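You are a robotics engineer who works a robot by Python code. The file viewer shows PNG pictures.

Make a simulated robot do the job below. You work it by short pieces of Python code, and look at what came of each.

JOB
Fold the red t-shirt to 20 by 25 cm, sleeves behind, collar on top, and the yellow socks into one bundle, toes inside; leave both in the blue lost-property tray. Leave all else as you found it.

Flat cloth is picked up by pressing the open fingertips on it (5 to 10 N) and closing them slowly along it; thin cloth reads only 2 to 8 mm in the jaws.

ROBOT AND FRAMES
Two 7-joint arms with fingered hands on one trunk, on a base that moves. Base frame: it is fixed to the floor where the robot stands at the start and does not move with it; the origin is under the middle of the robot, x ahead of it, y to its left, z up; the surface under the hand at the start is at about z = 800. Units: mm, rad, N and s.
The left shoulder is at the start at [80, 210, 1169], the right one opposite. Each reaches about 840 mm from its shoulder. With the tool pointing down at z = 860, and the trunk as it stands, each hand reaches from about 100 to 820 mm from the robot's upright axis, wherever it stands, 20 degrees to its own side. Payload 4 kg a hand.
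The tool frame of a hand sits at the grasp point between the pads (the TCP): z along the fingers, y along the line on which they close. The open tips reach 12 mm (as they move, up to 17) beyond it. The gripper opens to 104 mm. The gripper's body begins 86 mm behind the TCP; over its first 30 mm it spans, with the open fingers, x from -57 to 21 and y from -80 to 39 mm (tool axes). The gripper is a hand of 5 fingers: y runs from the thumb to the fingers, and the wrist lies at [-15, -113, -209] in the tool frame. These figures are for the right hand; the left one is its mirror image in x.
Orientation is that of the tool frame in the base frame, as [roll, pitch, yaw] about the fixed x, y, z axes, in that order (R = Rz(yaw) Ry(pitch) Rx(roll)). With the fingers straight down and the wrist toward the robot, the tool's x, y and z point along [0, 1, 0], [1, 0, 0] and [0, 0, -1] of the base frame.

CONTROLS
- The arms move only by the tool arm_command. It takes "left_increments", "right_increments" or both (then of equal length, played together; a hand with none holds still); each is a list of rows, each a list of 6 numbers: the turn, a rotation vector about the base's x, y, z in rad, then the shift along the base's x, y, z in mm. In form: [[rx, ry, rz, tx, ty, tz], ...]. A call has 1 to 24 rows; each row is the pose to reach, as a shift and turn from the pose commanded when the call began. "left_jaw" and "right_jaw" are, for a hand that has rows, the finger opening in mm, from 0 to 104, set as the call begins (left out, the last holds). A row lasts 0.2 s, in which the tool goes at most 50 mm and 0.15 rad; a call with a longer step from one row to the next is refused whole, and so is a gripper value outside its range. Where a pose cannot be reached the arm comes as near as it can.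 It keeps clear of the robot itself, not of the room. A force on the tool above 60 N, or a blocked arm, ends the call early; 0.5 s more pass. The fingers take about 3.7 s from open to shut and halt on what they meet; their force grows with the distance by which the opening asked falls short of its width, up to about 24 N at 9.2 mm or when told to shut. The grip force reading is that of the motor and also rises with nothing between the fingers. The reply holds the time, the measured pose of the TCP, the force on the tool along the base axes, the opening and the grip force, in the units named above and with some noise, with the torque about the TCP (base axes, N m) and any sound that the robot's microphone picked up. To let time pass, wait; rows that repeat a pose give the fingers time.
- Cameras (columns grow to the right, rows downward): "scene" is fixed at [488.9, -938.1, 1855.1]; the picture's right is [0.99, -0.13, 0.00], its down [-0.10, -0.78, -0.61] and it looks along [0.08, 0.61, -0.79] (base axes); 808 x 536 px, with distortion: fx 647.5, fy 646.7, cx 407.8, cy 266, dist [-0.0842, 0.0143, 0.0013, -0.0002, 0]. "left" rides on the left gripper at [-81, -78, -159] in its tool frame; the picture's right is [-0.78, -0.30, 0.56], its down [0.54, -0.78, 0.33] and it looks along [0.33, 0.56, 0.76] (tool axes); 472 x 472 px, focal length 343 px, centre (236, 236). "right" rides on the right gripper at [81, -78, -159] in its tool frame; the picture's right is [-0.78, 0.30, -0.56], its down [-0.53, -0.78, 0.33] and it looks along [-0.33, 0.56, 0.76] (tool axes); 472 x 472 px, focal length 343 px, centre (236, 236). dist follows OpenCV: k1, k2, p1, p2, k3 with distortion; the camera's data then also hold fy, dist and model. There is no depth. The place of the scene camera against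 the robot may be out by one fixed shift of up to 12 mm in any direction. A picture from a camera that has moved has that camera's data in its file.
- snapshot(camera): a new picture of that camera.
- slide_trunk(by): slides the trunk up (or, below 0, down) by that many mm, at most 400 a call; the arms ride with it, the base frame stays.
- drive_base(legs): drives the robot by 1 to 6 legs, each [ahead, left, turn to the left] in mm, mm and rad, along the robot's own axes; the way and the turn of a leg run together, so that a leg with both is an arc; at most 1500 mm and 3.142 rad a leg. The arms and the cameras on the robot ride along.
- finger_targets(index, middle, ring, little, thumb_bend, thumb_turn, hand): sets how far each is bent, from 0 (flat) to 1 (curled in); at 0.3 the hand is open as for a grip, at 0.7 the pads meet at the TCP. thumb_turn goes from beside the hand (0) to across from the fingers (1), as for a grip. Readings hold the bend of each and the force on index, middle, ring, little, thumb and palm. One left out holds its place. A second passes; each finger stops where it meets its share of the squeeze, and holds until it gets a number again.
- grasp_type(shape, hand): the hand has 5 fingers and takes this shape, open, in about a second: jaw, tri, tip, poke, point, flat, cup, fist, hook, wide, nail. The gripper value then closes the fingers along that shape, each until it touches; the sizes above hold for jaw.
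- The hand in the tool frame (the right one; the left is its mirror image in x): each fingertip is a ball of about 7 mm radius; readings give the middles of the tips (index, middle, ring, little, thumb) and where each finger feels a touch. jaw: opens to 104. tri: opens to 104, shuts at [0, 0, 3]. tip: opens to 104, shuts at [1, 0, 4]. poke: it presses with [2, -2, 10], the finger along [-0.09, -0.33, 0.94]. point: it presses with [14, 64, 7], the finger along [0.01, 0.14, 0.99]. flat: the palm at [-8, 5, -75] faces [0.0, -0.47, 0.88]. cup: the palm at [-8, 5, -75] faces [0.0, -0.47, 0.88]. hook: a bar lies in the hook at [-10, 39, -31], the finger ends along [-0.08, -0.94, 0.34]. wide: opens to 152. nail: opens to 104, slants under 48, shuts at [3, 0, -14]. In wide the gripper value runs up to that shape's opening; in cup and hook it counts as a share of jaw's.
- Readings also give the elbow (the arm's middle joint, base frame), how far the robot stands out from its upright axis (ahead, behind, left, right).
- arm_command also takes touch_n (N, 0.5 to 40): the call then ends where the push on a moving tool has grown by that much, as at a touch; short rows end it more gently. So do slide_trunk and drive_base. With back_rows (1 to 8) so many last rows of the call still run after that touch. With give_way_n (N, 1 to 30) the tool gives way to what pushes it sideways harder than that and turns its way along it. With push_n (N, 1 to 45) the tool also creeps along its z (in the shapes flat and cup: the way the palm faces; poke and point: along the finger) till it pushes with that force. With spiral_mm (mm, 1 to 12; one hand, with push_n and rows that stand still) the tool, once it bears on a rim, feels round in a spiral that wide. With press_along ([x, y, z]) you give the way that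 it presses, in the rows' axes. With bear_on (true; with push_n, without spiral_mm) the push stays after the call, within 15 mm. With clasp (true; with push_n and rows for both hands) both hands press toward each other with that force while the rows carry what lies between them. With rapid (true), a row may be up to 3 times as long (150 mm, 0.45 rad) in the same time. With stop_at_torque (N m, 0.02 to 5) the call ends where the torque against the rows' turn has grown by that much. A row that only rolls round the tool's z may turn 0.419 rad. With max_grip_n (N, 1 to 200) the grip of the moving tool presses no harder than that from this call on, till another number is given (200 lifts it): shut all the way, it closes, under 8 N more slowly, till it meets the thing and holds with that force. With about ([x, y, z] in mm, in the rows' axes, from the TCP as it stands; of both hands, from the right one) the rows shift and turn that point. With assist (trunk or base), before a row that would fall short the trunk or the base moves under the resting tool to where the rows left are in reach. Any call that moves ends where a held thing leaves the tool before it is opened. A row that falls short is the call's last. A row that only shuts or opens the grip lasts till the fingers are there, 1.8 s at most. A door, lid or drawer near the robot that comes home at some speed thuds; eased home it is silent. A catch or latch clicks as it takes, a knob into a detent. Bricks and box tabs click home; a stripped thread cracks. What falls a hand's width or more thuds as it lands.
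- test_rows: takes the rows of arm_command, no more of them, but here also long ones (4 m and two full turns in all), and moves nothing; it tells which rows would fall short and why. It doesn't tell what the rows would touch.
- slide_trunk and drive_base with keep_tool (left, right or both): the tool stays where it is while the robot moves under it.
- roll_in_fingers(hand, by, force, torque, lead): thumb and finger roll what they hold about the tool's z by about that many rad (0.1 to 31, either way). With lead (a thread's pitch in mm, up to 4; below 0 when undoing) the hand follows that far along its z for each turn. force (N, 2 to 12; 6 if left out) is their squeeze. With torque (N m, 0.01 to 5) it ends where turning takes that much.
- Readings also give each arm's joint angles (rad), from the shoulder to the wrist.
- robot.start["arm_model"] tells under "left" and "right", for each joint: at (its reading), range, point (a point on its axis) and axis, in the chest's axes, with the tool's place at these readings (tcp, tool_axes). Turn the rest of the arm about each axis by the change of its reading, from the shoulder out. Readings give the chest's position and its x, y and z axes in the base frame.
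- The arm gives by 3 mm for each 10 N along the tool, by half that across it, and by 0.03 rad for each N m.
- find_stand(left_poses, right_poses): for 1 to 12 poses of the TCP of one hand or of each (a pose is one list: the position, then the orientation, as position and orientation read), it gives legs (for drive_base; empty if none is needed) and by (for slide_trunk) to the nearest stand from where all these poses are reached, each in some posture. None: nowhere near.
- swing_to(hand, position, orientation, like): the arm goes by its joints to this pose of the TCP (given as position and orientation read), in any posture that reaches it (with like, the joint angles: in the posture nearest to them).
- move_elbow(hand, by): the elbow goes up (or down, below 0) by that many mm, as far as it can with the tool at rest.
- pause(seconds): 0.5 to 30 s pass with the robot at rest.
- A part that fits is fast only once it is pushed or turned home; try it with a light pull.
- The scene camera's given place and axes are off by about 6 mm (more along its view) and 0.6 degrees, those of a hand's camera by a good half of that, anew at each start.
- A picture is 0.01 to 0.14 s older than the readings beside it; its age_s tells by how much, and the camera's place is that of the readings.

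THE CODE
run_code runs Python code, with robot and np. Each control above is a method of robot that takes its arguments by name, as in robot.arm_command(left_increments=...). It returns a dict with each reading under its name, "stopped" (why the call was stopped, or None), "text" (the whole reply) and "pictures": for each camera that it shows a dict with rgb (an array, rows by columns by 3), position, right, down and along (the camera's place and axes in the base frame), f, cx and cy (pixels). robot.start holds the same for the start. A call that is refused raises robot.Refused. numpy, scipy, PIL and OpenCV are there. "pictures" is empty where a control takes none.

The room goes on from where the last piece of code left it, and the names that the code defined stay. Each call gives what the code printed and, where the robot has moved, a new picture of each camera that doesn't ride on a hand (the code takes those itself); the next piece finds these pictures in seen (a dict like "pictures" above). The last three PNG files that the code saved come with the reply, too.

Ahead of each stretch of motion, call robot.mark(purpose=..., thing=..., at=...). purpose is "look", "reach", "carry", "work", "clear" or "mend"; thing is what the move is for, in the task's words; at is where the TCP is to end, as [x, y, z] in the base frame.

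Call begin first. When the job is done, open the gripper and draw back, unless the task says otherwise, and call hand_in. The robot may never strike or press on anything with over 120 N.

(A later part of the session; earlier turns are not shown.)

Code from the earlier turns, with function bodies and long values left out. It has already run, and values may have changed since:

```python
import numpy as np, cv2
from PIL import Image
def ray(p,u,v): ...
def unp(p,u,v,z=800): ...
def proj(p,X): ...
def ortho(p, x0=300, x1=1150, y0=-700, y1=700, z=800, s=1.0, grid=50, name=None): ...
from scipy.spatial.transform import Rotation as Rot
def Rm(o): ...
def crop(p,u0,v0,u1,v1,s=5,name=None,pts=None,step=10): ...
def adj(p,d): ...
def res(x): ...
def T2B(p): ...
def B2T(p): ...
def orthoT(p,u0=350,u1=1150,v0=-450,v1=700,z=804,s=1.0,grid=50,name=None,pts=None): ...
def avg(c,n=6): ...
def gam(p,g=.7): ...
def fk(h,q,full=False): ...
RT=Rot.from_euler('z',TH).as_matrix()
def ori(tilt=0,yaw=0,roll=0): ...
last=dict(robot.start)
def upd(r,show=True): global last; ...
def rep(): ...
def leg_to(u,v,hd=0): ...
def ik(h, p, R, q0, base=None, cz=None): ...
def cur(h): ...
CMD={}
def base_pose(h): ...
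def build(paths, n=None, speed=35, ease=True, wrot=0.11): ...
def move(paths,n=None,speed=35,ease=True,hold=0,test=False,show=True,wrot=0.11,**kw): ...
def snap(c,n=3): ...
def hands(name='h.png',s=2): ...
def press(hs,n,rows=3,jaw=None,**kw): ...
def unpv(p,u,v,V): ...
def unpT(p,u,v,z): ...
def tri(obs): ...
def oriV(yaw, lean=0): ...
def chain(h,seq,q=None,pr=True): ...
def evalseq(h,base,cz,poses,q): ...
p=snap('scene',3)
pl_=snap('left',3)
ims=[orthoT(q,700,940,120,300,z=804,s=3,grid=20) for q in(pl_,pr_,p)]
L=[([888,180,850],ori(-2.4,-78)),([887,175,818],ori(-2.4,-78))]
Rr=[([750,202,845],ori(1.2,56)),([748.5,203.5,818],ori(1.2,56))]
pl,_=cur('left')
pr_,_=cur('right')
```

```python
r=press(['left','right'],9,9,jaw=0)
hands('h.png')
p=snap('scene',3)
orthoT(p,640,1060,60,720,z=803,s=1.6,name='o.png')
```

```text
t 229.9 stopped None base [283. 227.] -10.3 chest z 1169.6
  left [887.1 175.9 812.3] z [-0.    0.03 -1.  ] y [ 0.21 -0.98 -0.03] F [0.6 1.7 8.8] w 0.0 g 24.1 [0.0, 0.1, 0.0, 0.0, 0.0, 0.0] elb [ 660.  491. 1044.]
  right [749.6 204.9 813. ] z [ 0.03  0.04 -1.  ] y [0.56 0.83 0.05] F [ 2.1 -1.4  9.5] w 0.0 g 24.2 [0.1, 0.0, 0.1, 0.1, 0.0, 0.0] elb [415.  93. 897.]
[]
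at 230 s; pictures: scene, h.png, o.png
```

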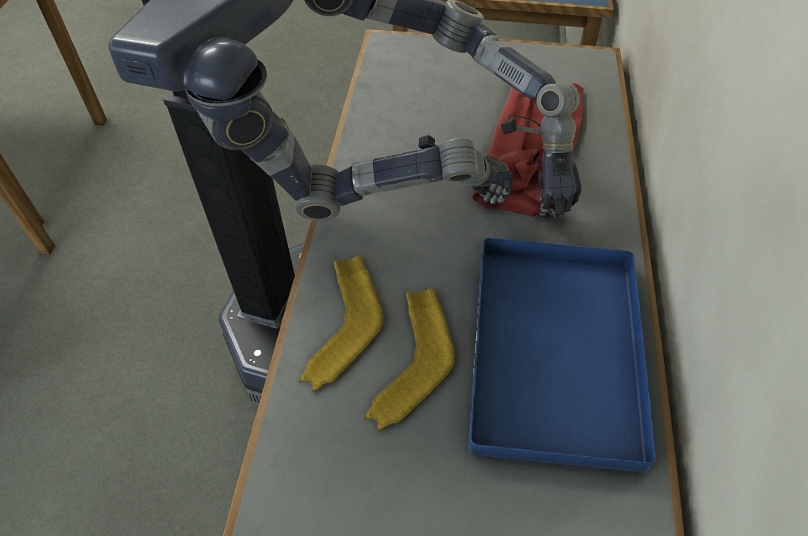

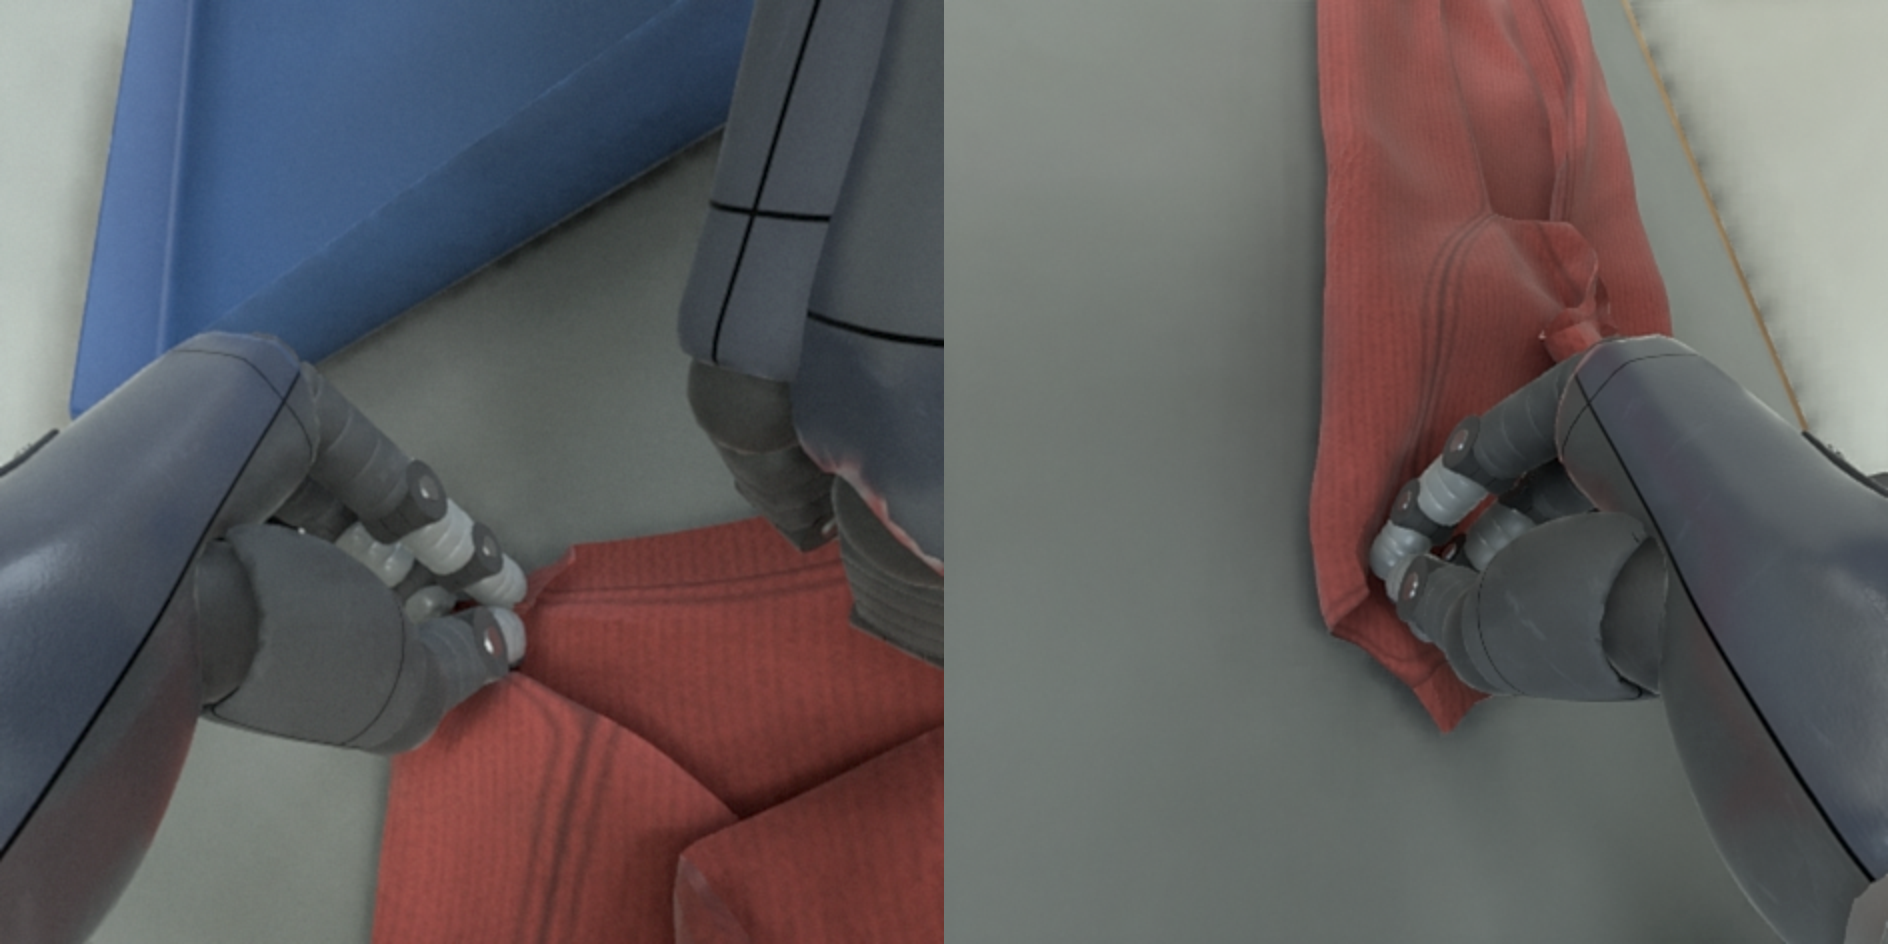

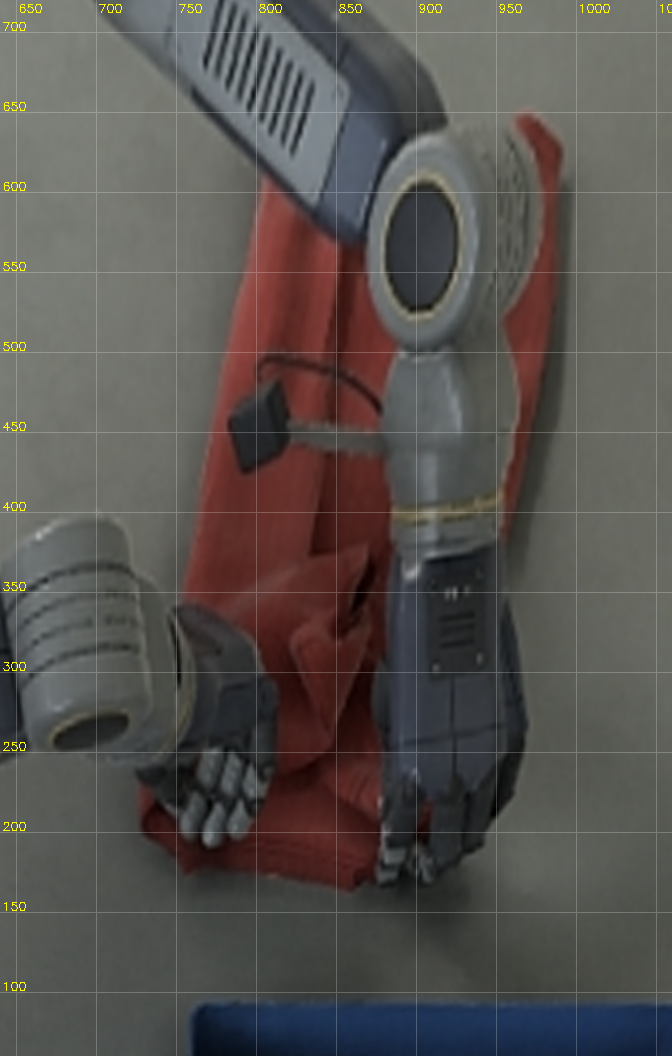

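```python
pr_=snap('right',4);pl_=snap('left',4)
a=cv2.resize(gam(pr_,.65)['rgb'][240:390,170:320],(900,900),interpolation=cv2.INTER_CUBIC)
b=cv2.resize(gam(pl_,.65)['rgb'][230:380,170:320],(900,900),interpolation=cv2.INTER_CUBIC)
Image.fromarray(np.hstack([b,a])).save('h.png')
for h in('left','right'):
    print({k:v for k,v in last.items() if k.startswith(h) and ('finger' in k or 'bend' in k or 'touch' in k)})
crop(snap('scene',4),455,150,545,225,10,'c.png')
```

```text
{'left_bend': [0.7, 0.72, 0.72, 0.72, 0.68, 1.0], 'left_finger forces': [0.0, 0.1, 0.0, 0.0, 0.0, 0.0], 'left_fingertips': [[-6.2, 2.3, 4.6], [13.2, 0.0, 2.7], [27.2, -1.2, 0.3], [43.0, 1.3, -12.0], [0.7, -9.0, 3.0]], 'left_touch': [[-10.6, 24.2, 12.1], None, None, None, None]}
{'right_bend': [0.68, 0.72, 0.71, 0.71, 0.7, 1.0], 'right_finger forces': [0.1, 0.0, 0.1, 0.1, 0.0, 0.0], 'right_fingertips': [[5.8, 11.5, 2.9], [-11.2, 1.3, 2.8], [-28.0, 1.8, 0.2], [-43.8, 4.2, -12.7], [-0.2, 6.1, -2.0]], 'right_touch': [None, None, None, None, [4.4, -27.5, 11.3]]}
at 230 s; pictures: h.png, c.png
```

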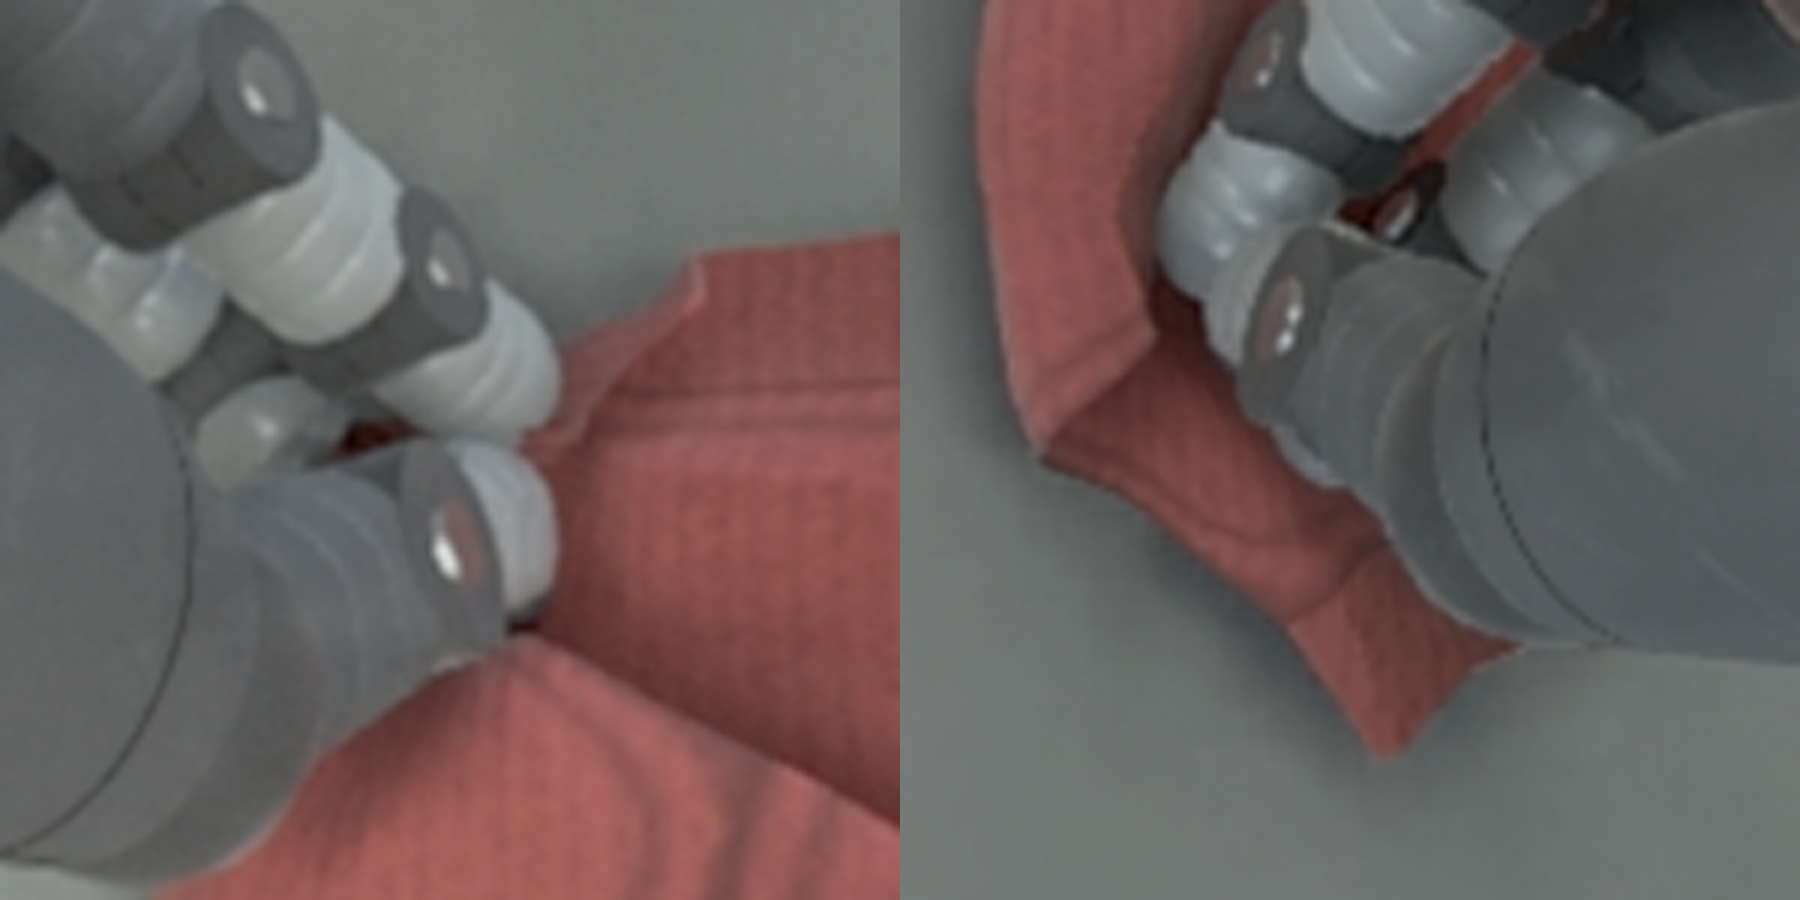

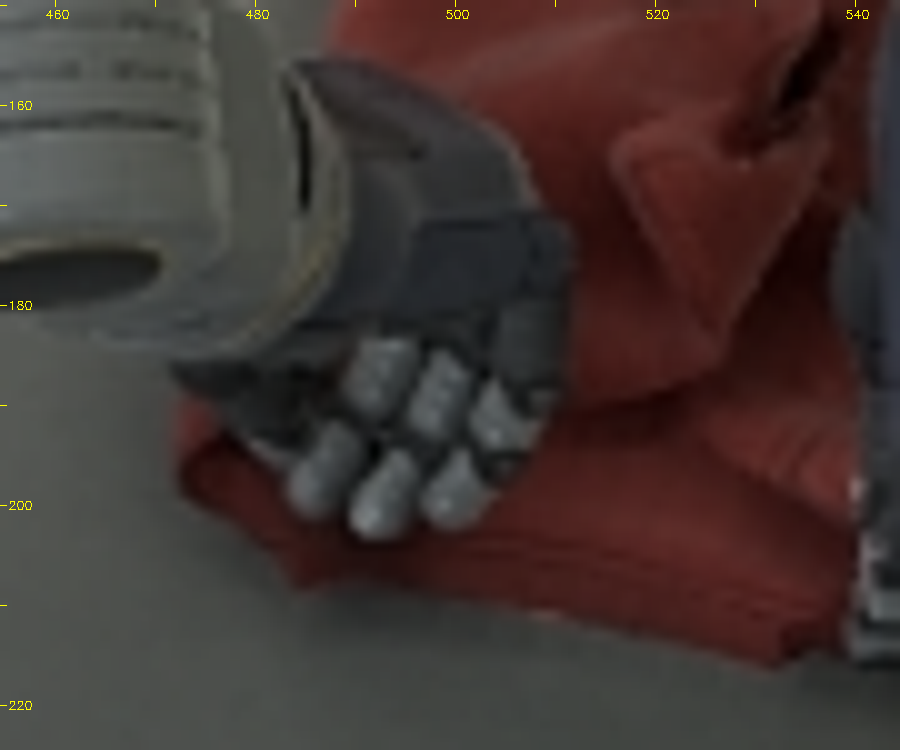

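```python
p=snap('scene',4)
def pr2(x,y): return 170+(x-900)/6,240+y/6
print('corner',tri([(pr_,*pr2(1040,455)),(p,472.3,197)]))
print('collar tip',tri([(pr_,*pr2(1388,760)),(p,484,208)]))
for z in(803,810,818): print(z,unpT(pr_,*pr2(1040,455),z).round(),unpT(pr_,*pr2(1290,620),z).round(),unpT(pr_,*pr2(1155,335),z).round(),unpT(pr_,*pr2(980,130),z).round())
orthoT(pr_,690,830,150,300,z=806,s=6,grid=10,name='o.png');
```

```text
corner (array([726.907, 200.359, 806.466]), [array([ 1.9, -1.7]), array([-0.5,  0.4])])
collar tip (array([754.479, 168.627, 809.437]), [array([ 0.8, -0.9]), array([-0.2,  0.2])])
803 [728. 200. 803.] [751. 182. 803.] [742. 210. 803.] [727. 231. 803.]
810 [724. 199. 810.] [746. 182. 810.] [737. 208. 810.] [723. 228. 810.]
818 [719. 198. 818.] [740. 182. 818.] [732. 207. 818.] [718. 226. 818.]
at 230 s; pictures: o.png
```

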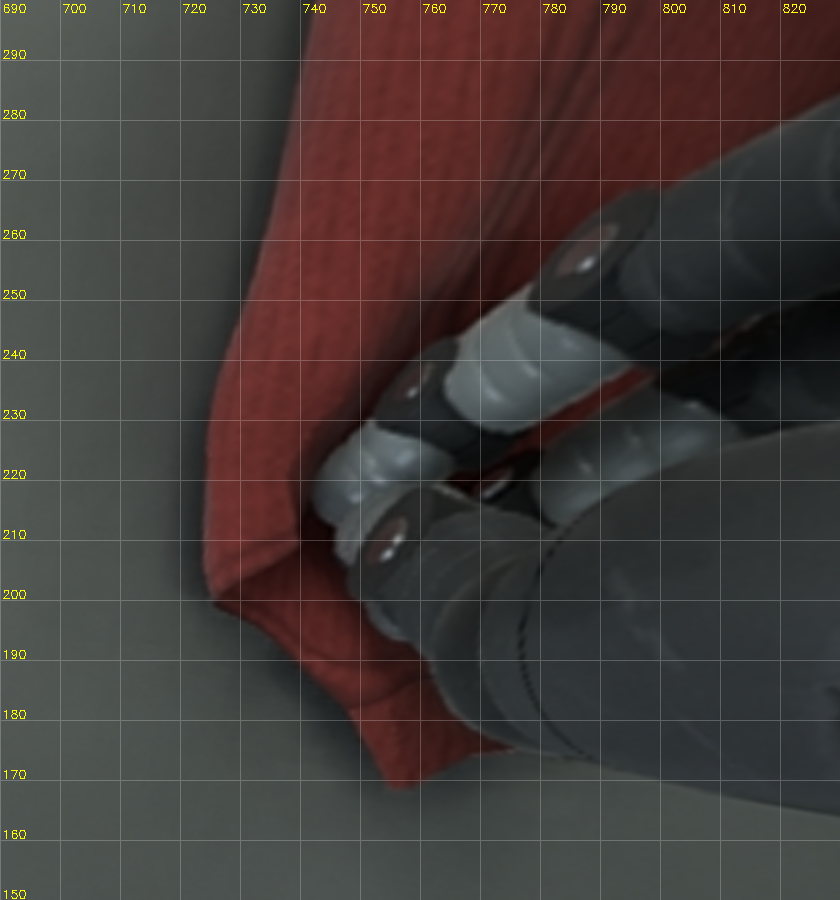

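```python
robot.mark(purpose='mend',thing='red t-shirt, near shoulder corner',at=list(T2B([734,213,813])))
CMD.clear()
Rr=[([749,205,834],ori(3,52)),([735,213,838],ori(3.6,27)),([734,213,819],ori(3.6,25))]
r=move({'right':Rr},n=9,right_jaw=34,show=False)
r=press(['right'],8,4)
pr_=snap('right',3)
Image.fromarray(cv2.resize(gam(pr_,.7)['rgb'][200:400,150:350],(900,900),interpolation=cv2.INTER_CUBIC)).save('h.png')
print(last['right_fingertips'])
```

```text
["right joints allow a turn about the tool's z of: [2.094, -2.618]"]
t 233.7 stopped None base [283. 227.] -10.3 chest z 1169.6
  left [887.1 175.9 812.3] z [-0.    0.03 -1.  ] y [ 0.21 -0.98 -0.03] F [1.1 1.6 9. ] w 0.0 g 23.9 [0.0, 0.0, 0.0, 0.1, 0.0, 0.1] elb [ 661.  490. 1044.]
  right [733.8 212.5 813.8] z [ 0.05  0.03 -1.  ] y [0.9  0.42 0.06] F [-1.7  0.9  8.6] w 34.2 g 0.1 [0.0, 0.0, 0.0, 0.0, 4.4, 0.1] elb [366.  78. 881.]
[]
[[6.0, 23.4, 3.7], [-11.4, 24.1, 3.6], [-28.5, 23.6, 0.0], [-42.4, 26.6, -12.0], [-0.3, -25.3, 3.1]]
at 234 s; pictures: scene, h.png
```

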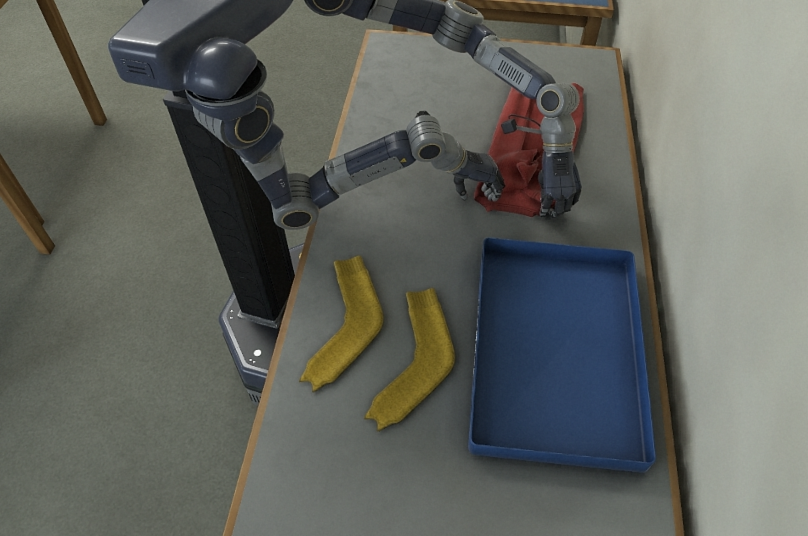

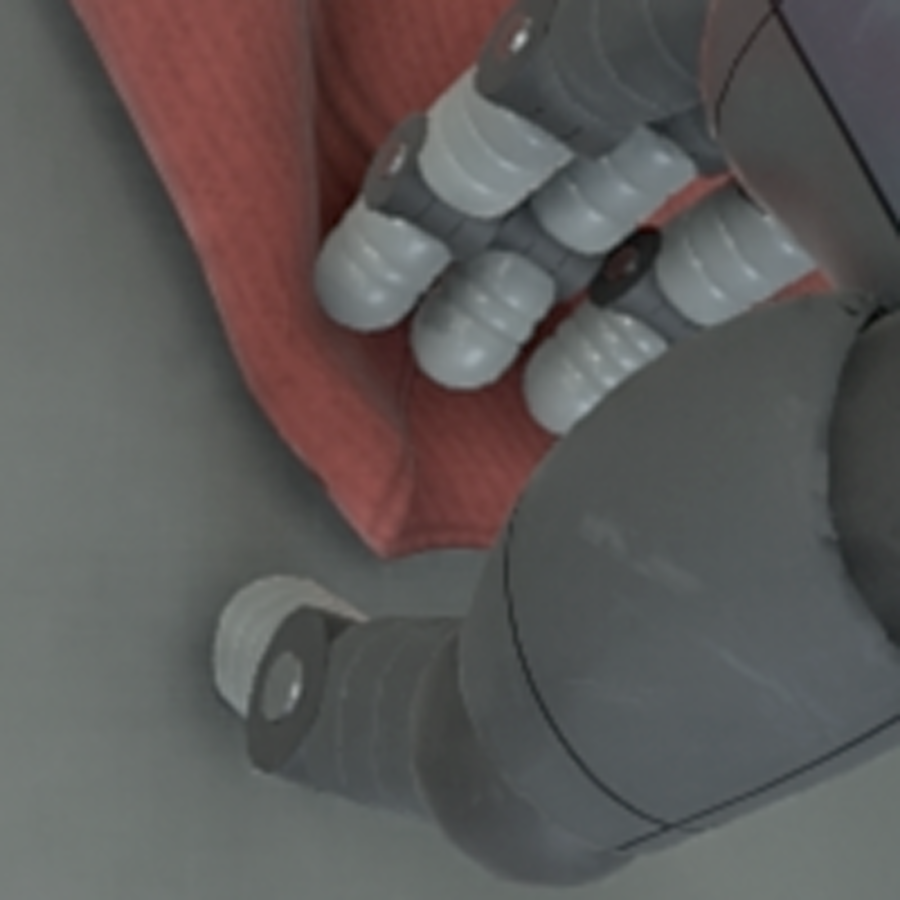

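```python
r=press(['right'],9,9,jaw=0)
pr_=snap('right',3)
Image.fromarray(cv2.resize(gam(pr_,.7)['rgb'][200:400,150:350],(900,900),interpolation=cv2.INTER_CUBIC)).save('h.png')
print(last['right_fingertips'],last['left_fingertips'])
```

```text
t 237.7 stopped None base [283. 227.] -10.3 chest z 1169.6
  left [887.1 175.9 812.3] z [-0.    0.03 -1.  ] y [ 0.21 -0.98 -0.03] F [0.8 1.7 8.9] w 0.0 g 24.1 [0.1, 0.0, 0.0, 0.0, 0.1, 0.0] elb [ 661.  490. 1044.]
  right [735.  212.8 813.8] z [ 0.06  0.03 -1.  ] y [0.9  0.42 0.06] F [0.6 0.1 9.4] w 0.0 g 24.3 [0.0, 0.1, 0.0, 0.1, 0.0, 0.0] elb [365.  77. 881.]
[]
[[4.4, 15.4, 4.6], [-11.3, 11.3, 3.5], [-27.6, 6.3, -0.1], [-42.4, 8.3, -11.9], [-0.4, -0.1, 3.5]] [[-6.5, 1.7, 3.7], [13.2, 0.0, 2.7], [27.2, -1.2, 0.3], [43.0, 1.3, -12.0], [0.7, -9.0, 3.0]]
at 238 s; pictures: scene, h.png
```

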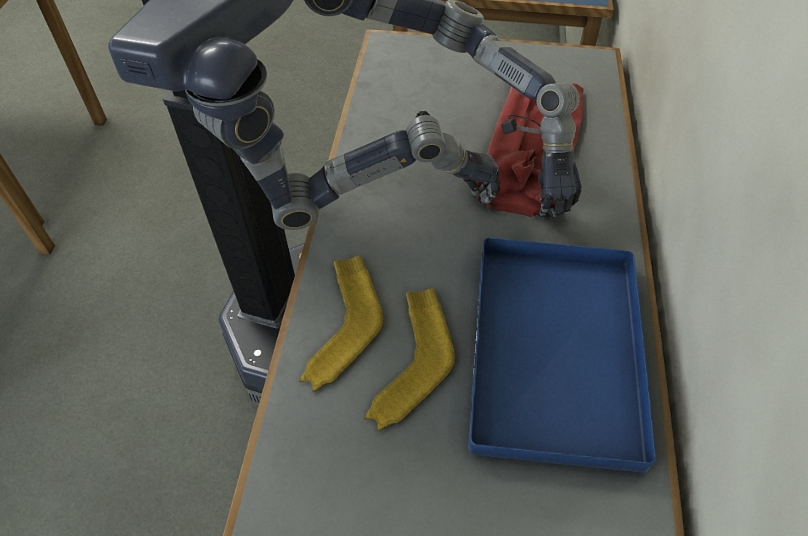

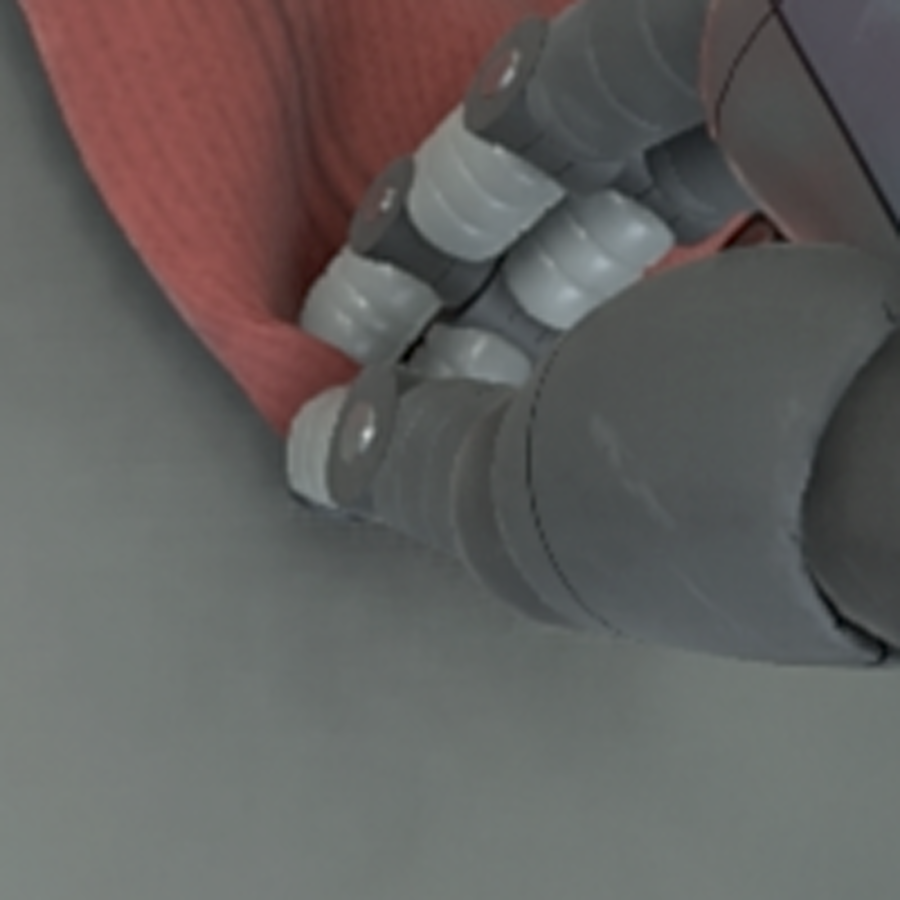

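```python
robot.mark(purpose='carry',thing='red t-shirt, into the blue tray',at=list(T2B([898,-400,920])))
CMD.clear()
L=[([891,172,838],ori(-1,-76)),([907,153,886],ori(0,-68))]
Rr=[([738,202,838],ori(3,27)),([751,162,886],ori(3,35))]
r=move({'left':L,'right':Rr},speed=22)
hands('h.png')
p=snap('scene',3)
orthoT(p,640,1100,0,720,z=803,s=1.5,name='o.png');
```

```text
t 239.7 stopped None base [283. 227.] -10.3 chest z 1168.8
  left [907.2 152.9 882.5] z [-0.01  0.   -1.  ] y [ 0.37 -0.93 -0.01] F [-3.3  2.   0.6] w 0.0 g 24.3 [0.0, 0.0, 0.0, 0.0, 0.1, 0.0] elb [ 676.  485. 1079.]
  right [750.2 160.9 881.2] z [ 0.03  0.02 -1.  ] y [0.82 0.57 0.04] F [ 0.5  1.5 -0.9] w 0.0 g 23.9 [0.1, 0.1, 0.0, 0.1, 0.0, 0.0] elb [421.  97. 900.]
["left joints allow a turn about the tool's z of: [0.698, -2.443]", "right joints allow a turn about the tool's z of: [2.443, -2.618]"]
at 241 s; pictures: scene, h.png, o.png
```

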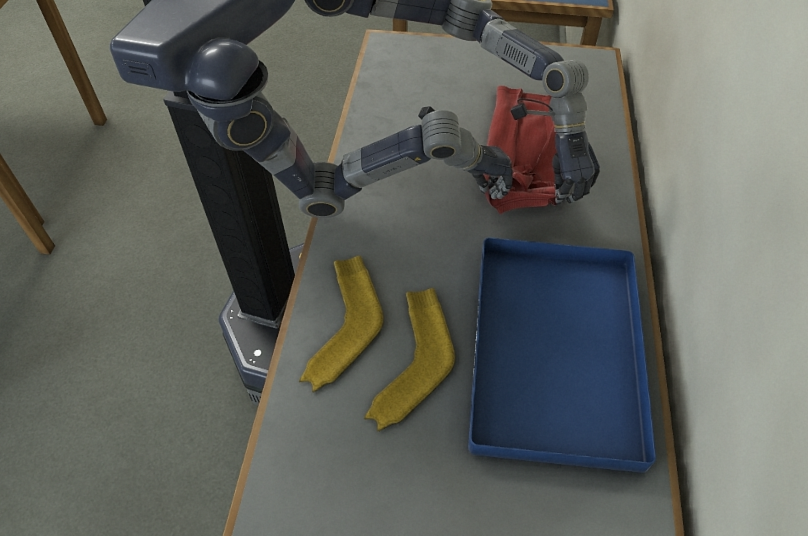

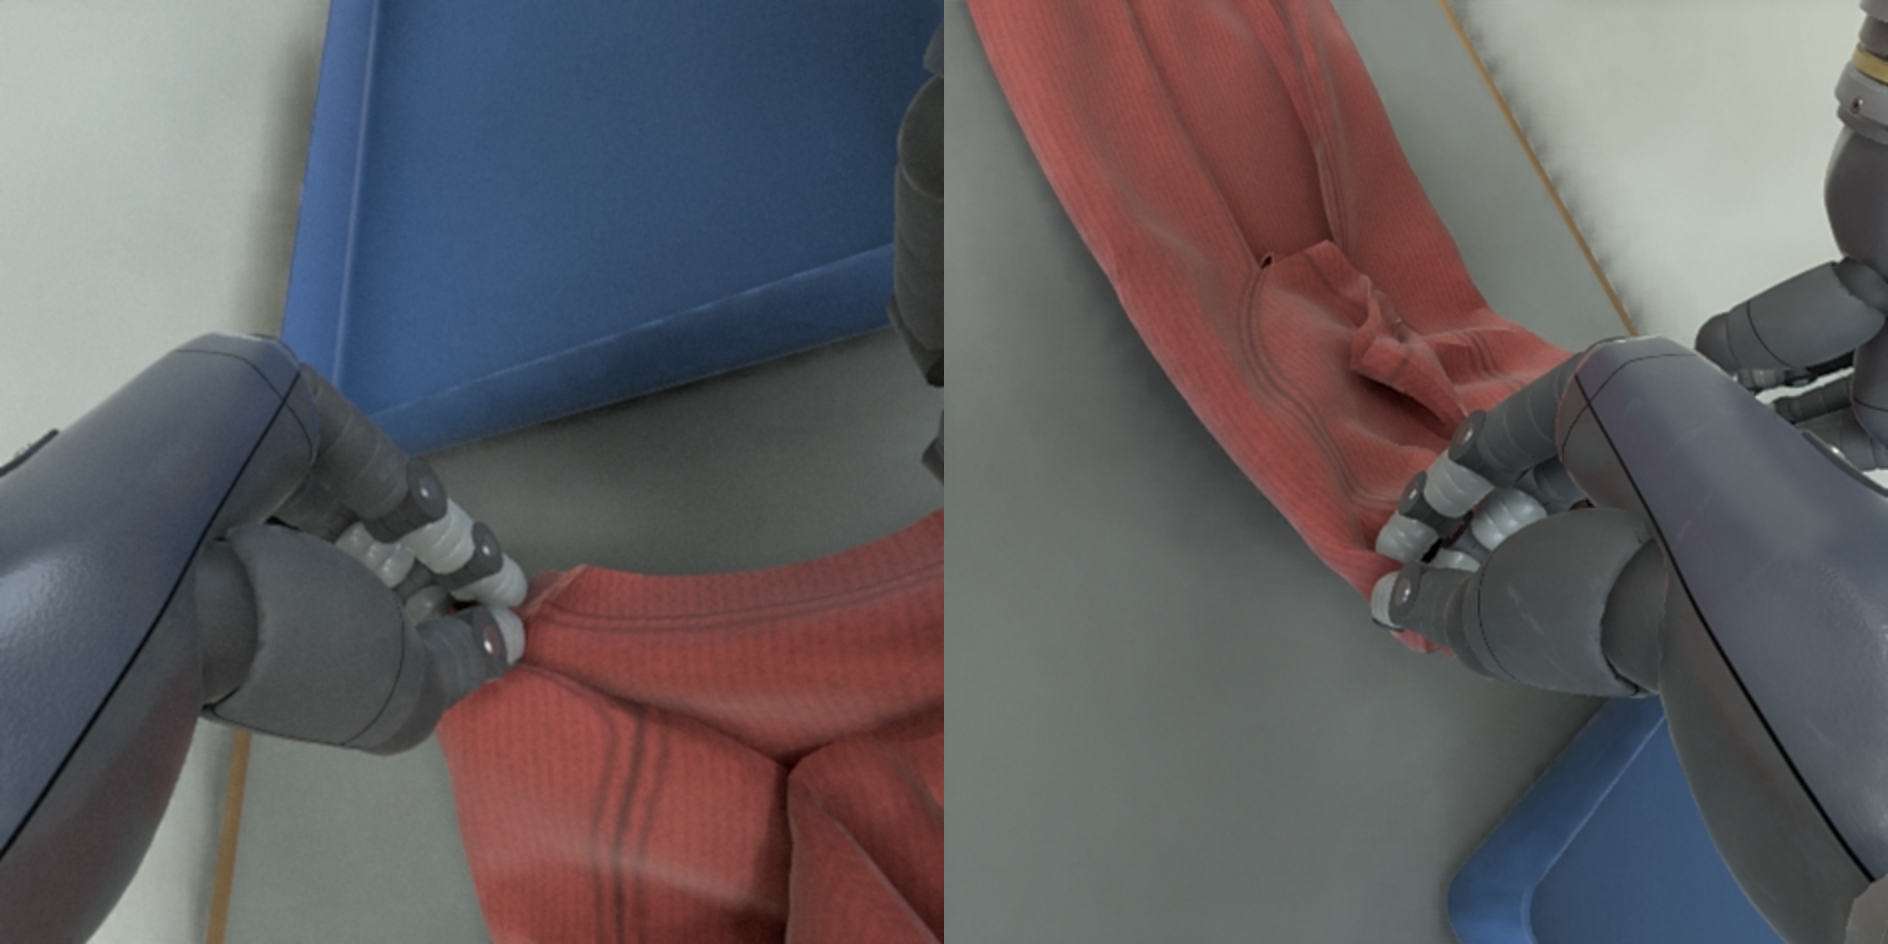

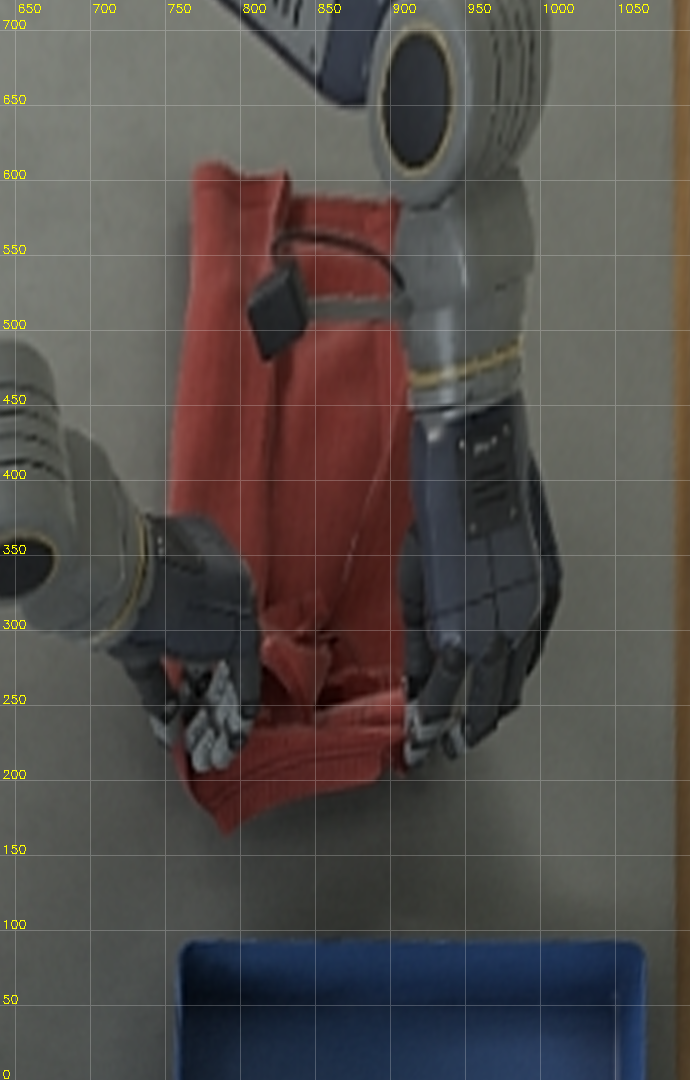

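```python
r=move({'left':[([909,133,897],None)],'right':[([753,142,897],None)]},n=2,show=False)
l1=leg_to(358,150,-10)
th=np.radians(-10);d=np.array([0,-265.]);c,s=np.cos(-th),np.sin(-th)
l2=[float(c*d[0]-s*d[1]),float(s*d[0]+c*d[1]),0.]
print(l1,l2)
upd(robot.drive_base(legs=[l1,l2]));CMD.clear()
hands('h.png')
p=snap('scene',3)
orthoT(p,640,1100,-420,420,z=803,s=1.3,name='o.png');
```

```text
["left joints allow a turn about the tool's z of: [0.698, -2.269]", "right joints allow a turn about the tool's z of: [2.443, -2.618]"]
[87.11906882584896, -62.215271931877744, 0.005649004009394887] [46.01676708173654, -260.97405454823513, 0.0]
t 248.7 stopped None base [ 355. -121.] -9.8 chest z 1168.8
  left [ 983.5 -212.8  892.8] z [-0.01  0.   -1.  ] y [ 0.37 -0.93 -0.01] F [-0.7  2.   0.1] w 0.0 g 24.1 [0.0, 0.0, 0.0, 0.0, 0.0, 0.1] elb [ 754.  123. 1085.]
  right [ 827.7 -204.2  896.2] z [ 0.03  0.02 -1.  ] y [0.82 0.58 0.04] F [-0.7  1.  -0.1] w 0.0 g 23.8 [0.0, 0.0, 0.0, 0.1, 0.1, 0.0] elb [ 509. -249.  906.]
at 249 s; pictures: scene, h.png, o.png
```

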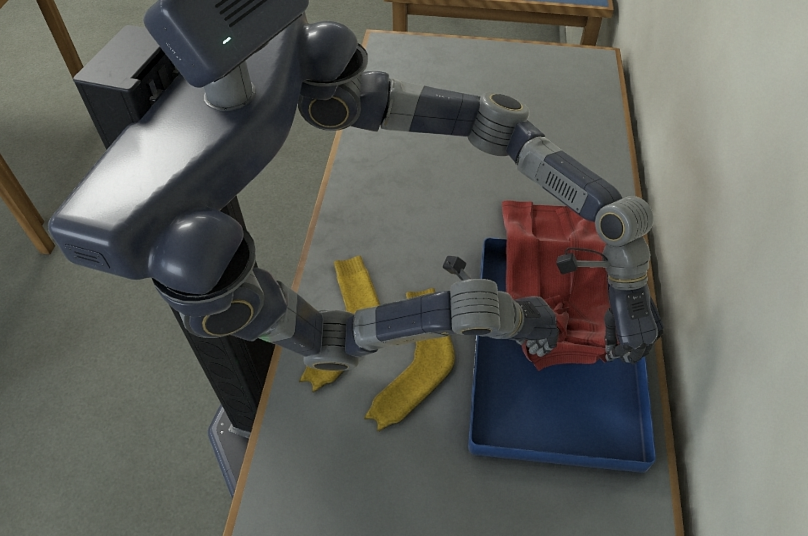

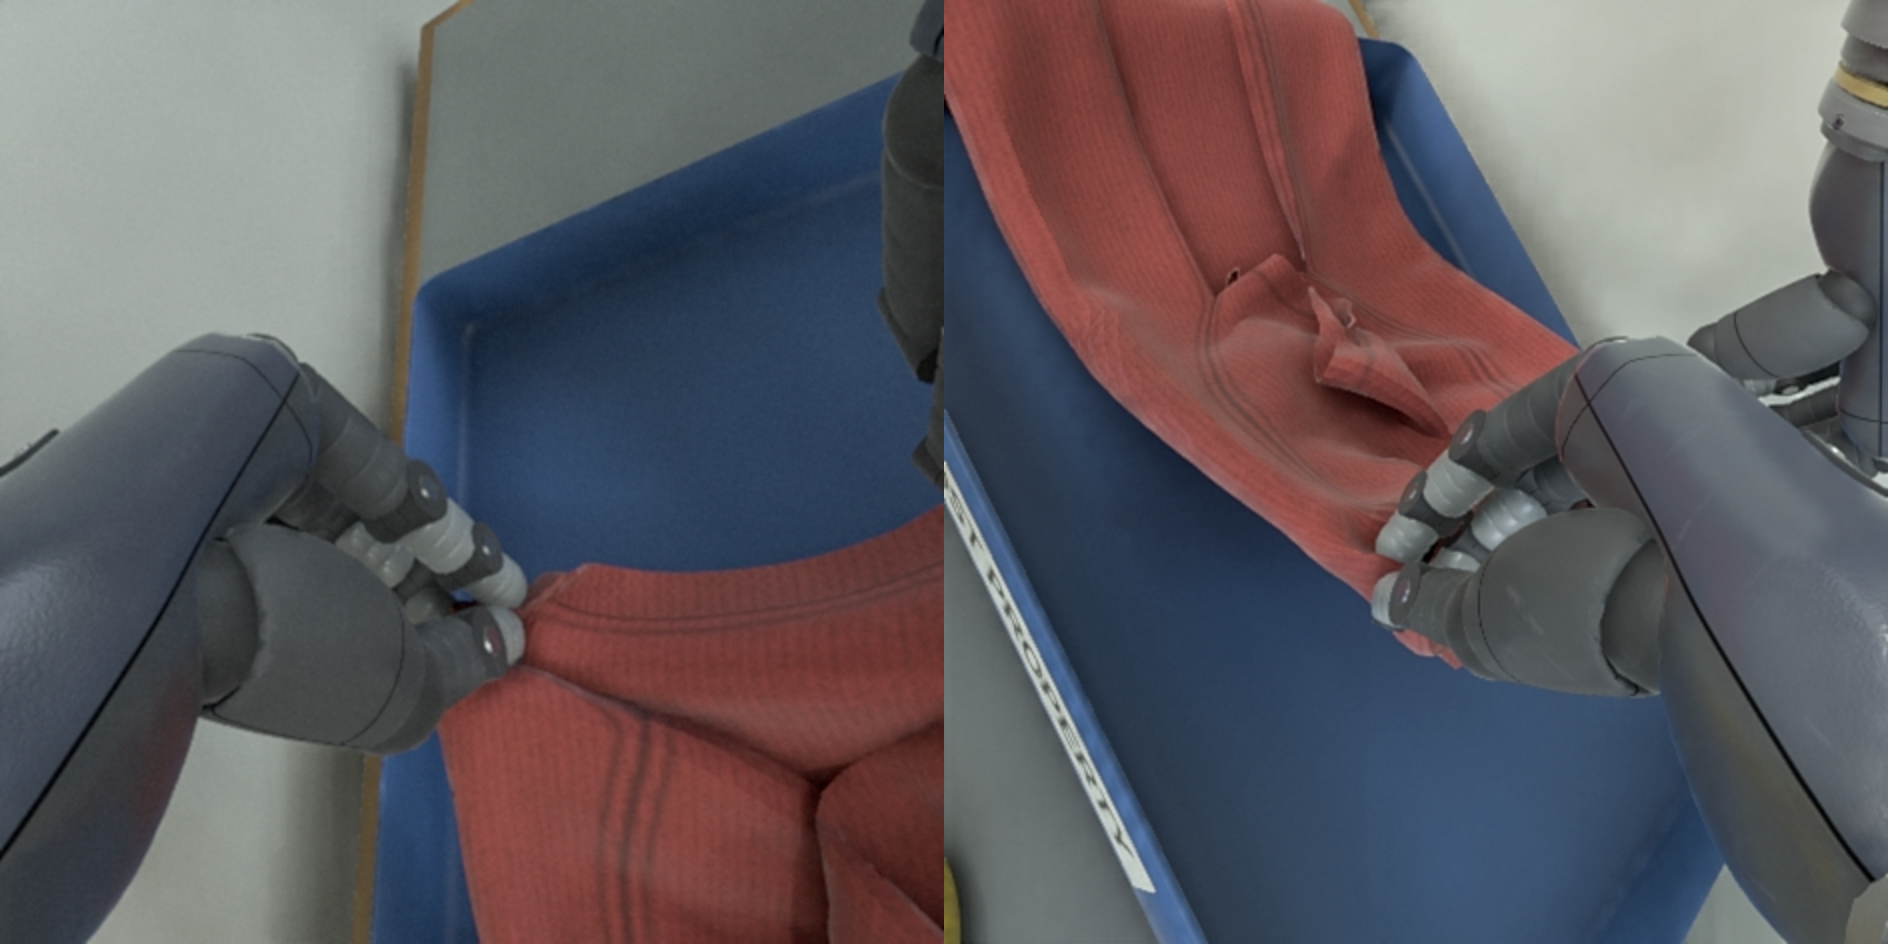

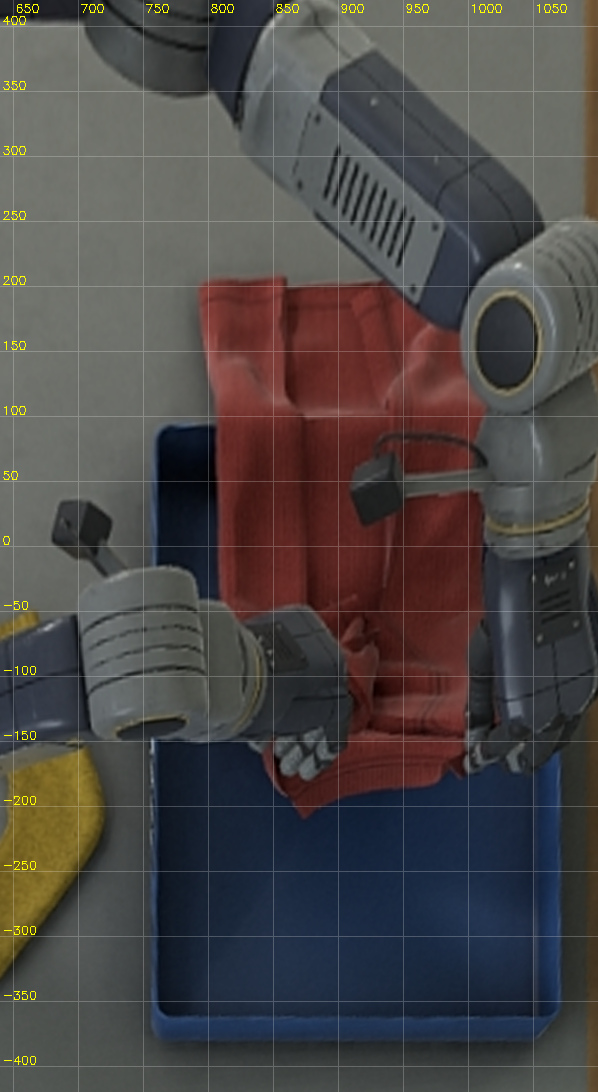

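```python
_,RL0=cur('left');_,RR0=cur('right')
RL0=ori(0,-68);RR0=ori(3,35)
def lean(R,a): return RT@Rot.from_euler('x',a,degrees=True).as_matrix()@RT.T@R
L=[([981,-320,903],lean(RL0,-5)),([979,-392,918],lean(RL0,-10))]
Rr=[([825,-311,903],lean(RR0,-5)),([823,-383,918],lean(RR0,-10))]
move({'left':L,'right':Rr},speed=20,test=True)
L2=L+[([979,-150,900],lean(RL0,-30)),([979,10,850],lean(RL0,-45))]
R2=Rr+[([823,-159,900],lean(RR0,-30)),([823,1,850],lean(RR0,-45))]
move({'left':L2,'right':R2},speed=40,test=True)
```

```text
12 rows: every row is in reach
left fingertips at the last pose, as now bent (base frame): [[843.0, -629.0, 915.0], [861.0, -624.0, 914.0], [875.0, -621.0, 916.0], [892.0, -619.0, 927.0], [847.0, -616.0, 913.0]]
right fingertips at the last pose, as now bent (base frame): [[712.0, -567.0, 913.0], [714.0, -585.0, 915.0], [714.0, -601.0, 922.0], [722.0, -611.0, 936.0], [699.0, -577.0, 916.0]]
17 rows: every row is in reach
left fingertips at the last pose, as now bent (base frame): [[944.0, -241.0, 851.0], [962.0, -238.0, 844.0], [976.0, -235.0, 842.0], [994.0, -227.0, 848.0], [947.0, -231.0, 841.0]]
right fingertips at the last pose, as now bent (base frame): [[807.0, -201.0, 839.0], [810.0, -214.0, 850.0], [812.0, -224.0, 865.0], [822.0, -225.0, 881.0], [796.0, -207.0, 848.0]]
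at 249 s; pictures: scene
```

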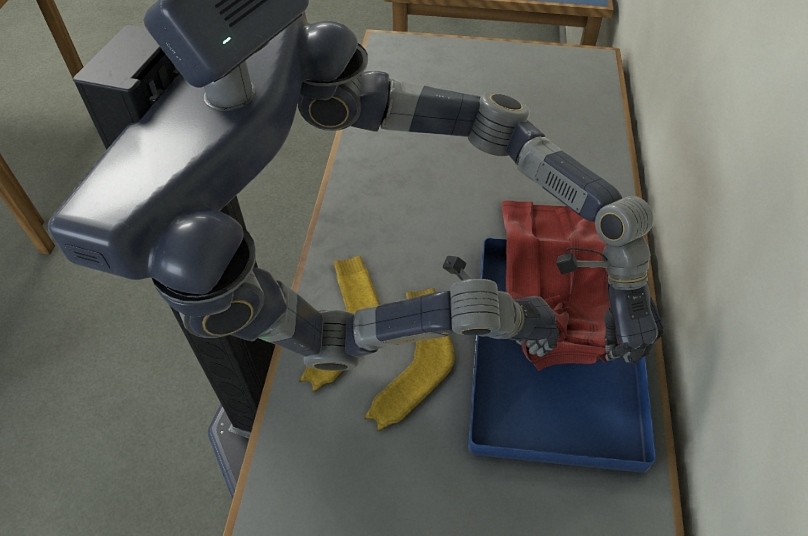

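```python
r=move({'left':L,'right':Rr},speed=20)
hands('h.png')
p=snap('scene',3)
orthoT(p,640,1100,-420,220,z=805,s=1.6,name='o.png');
```

```text
t 252.3 stopped None base [ 355. -121.] -9.8 chest z 1168.3
  left [ 979.  -392.3  918.2] z [-0.   -0.17 -0.98] y [ 0.37 -0.91  0.16] F [-0.3  2.3 -1.6] w 0.0 g 23.5 [0.0, 0.1, 0.0, 0.0, 0.0, 0.1] elb [ 747.  -21. 1103.]
  right [ 821.6 -381.6  918.8] z [ 0.05 -0.14 -0.99] y [ 0.82  0.58 -0.05] F [ 0.4  0.3 -1.4] w 0.0 g 24.4 [0.1, 0.0, 0.0, 0.0, 0.0, 0.0] elb [ 561. -294.  920.]
["left joints allow a turn about the tool's z of: [0.175, -1.396]", "right joints allow a turn about the tool's z of: [2.443, -0.175]"]
at 252 s; pictures: scene, h.png, o.png
```

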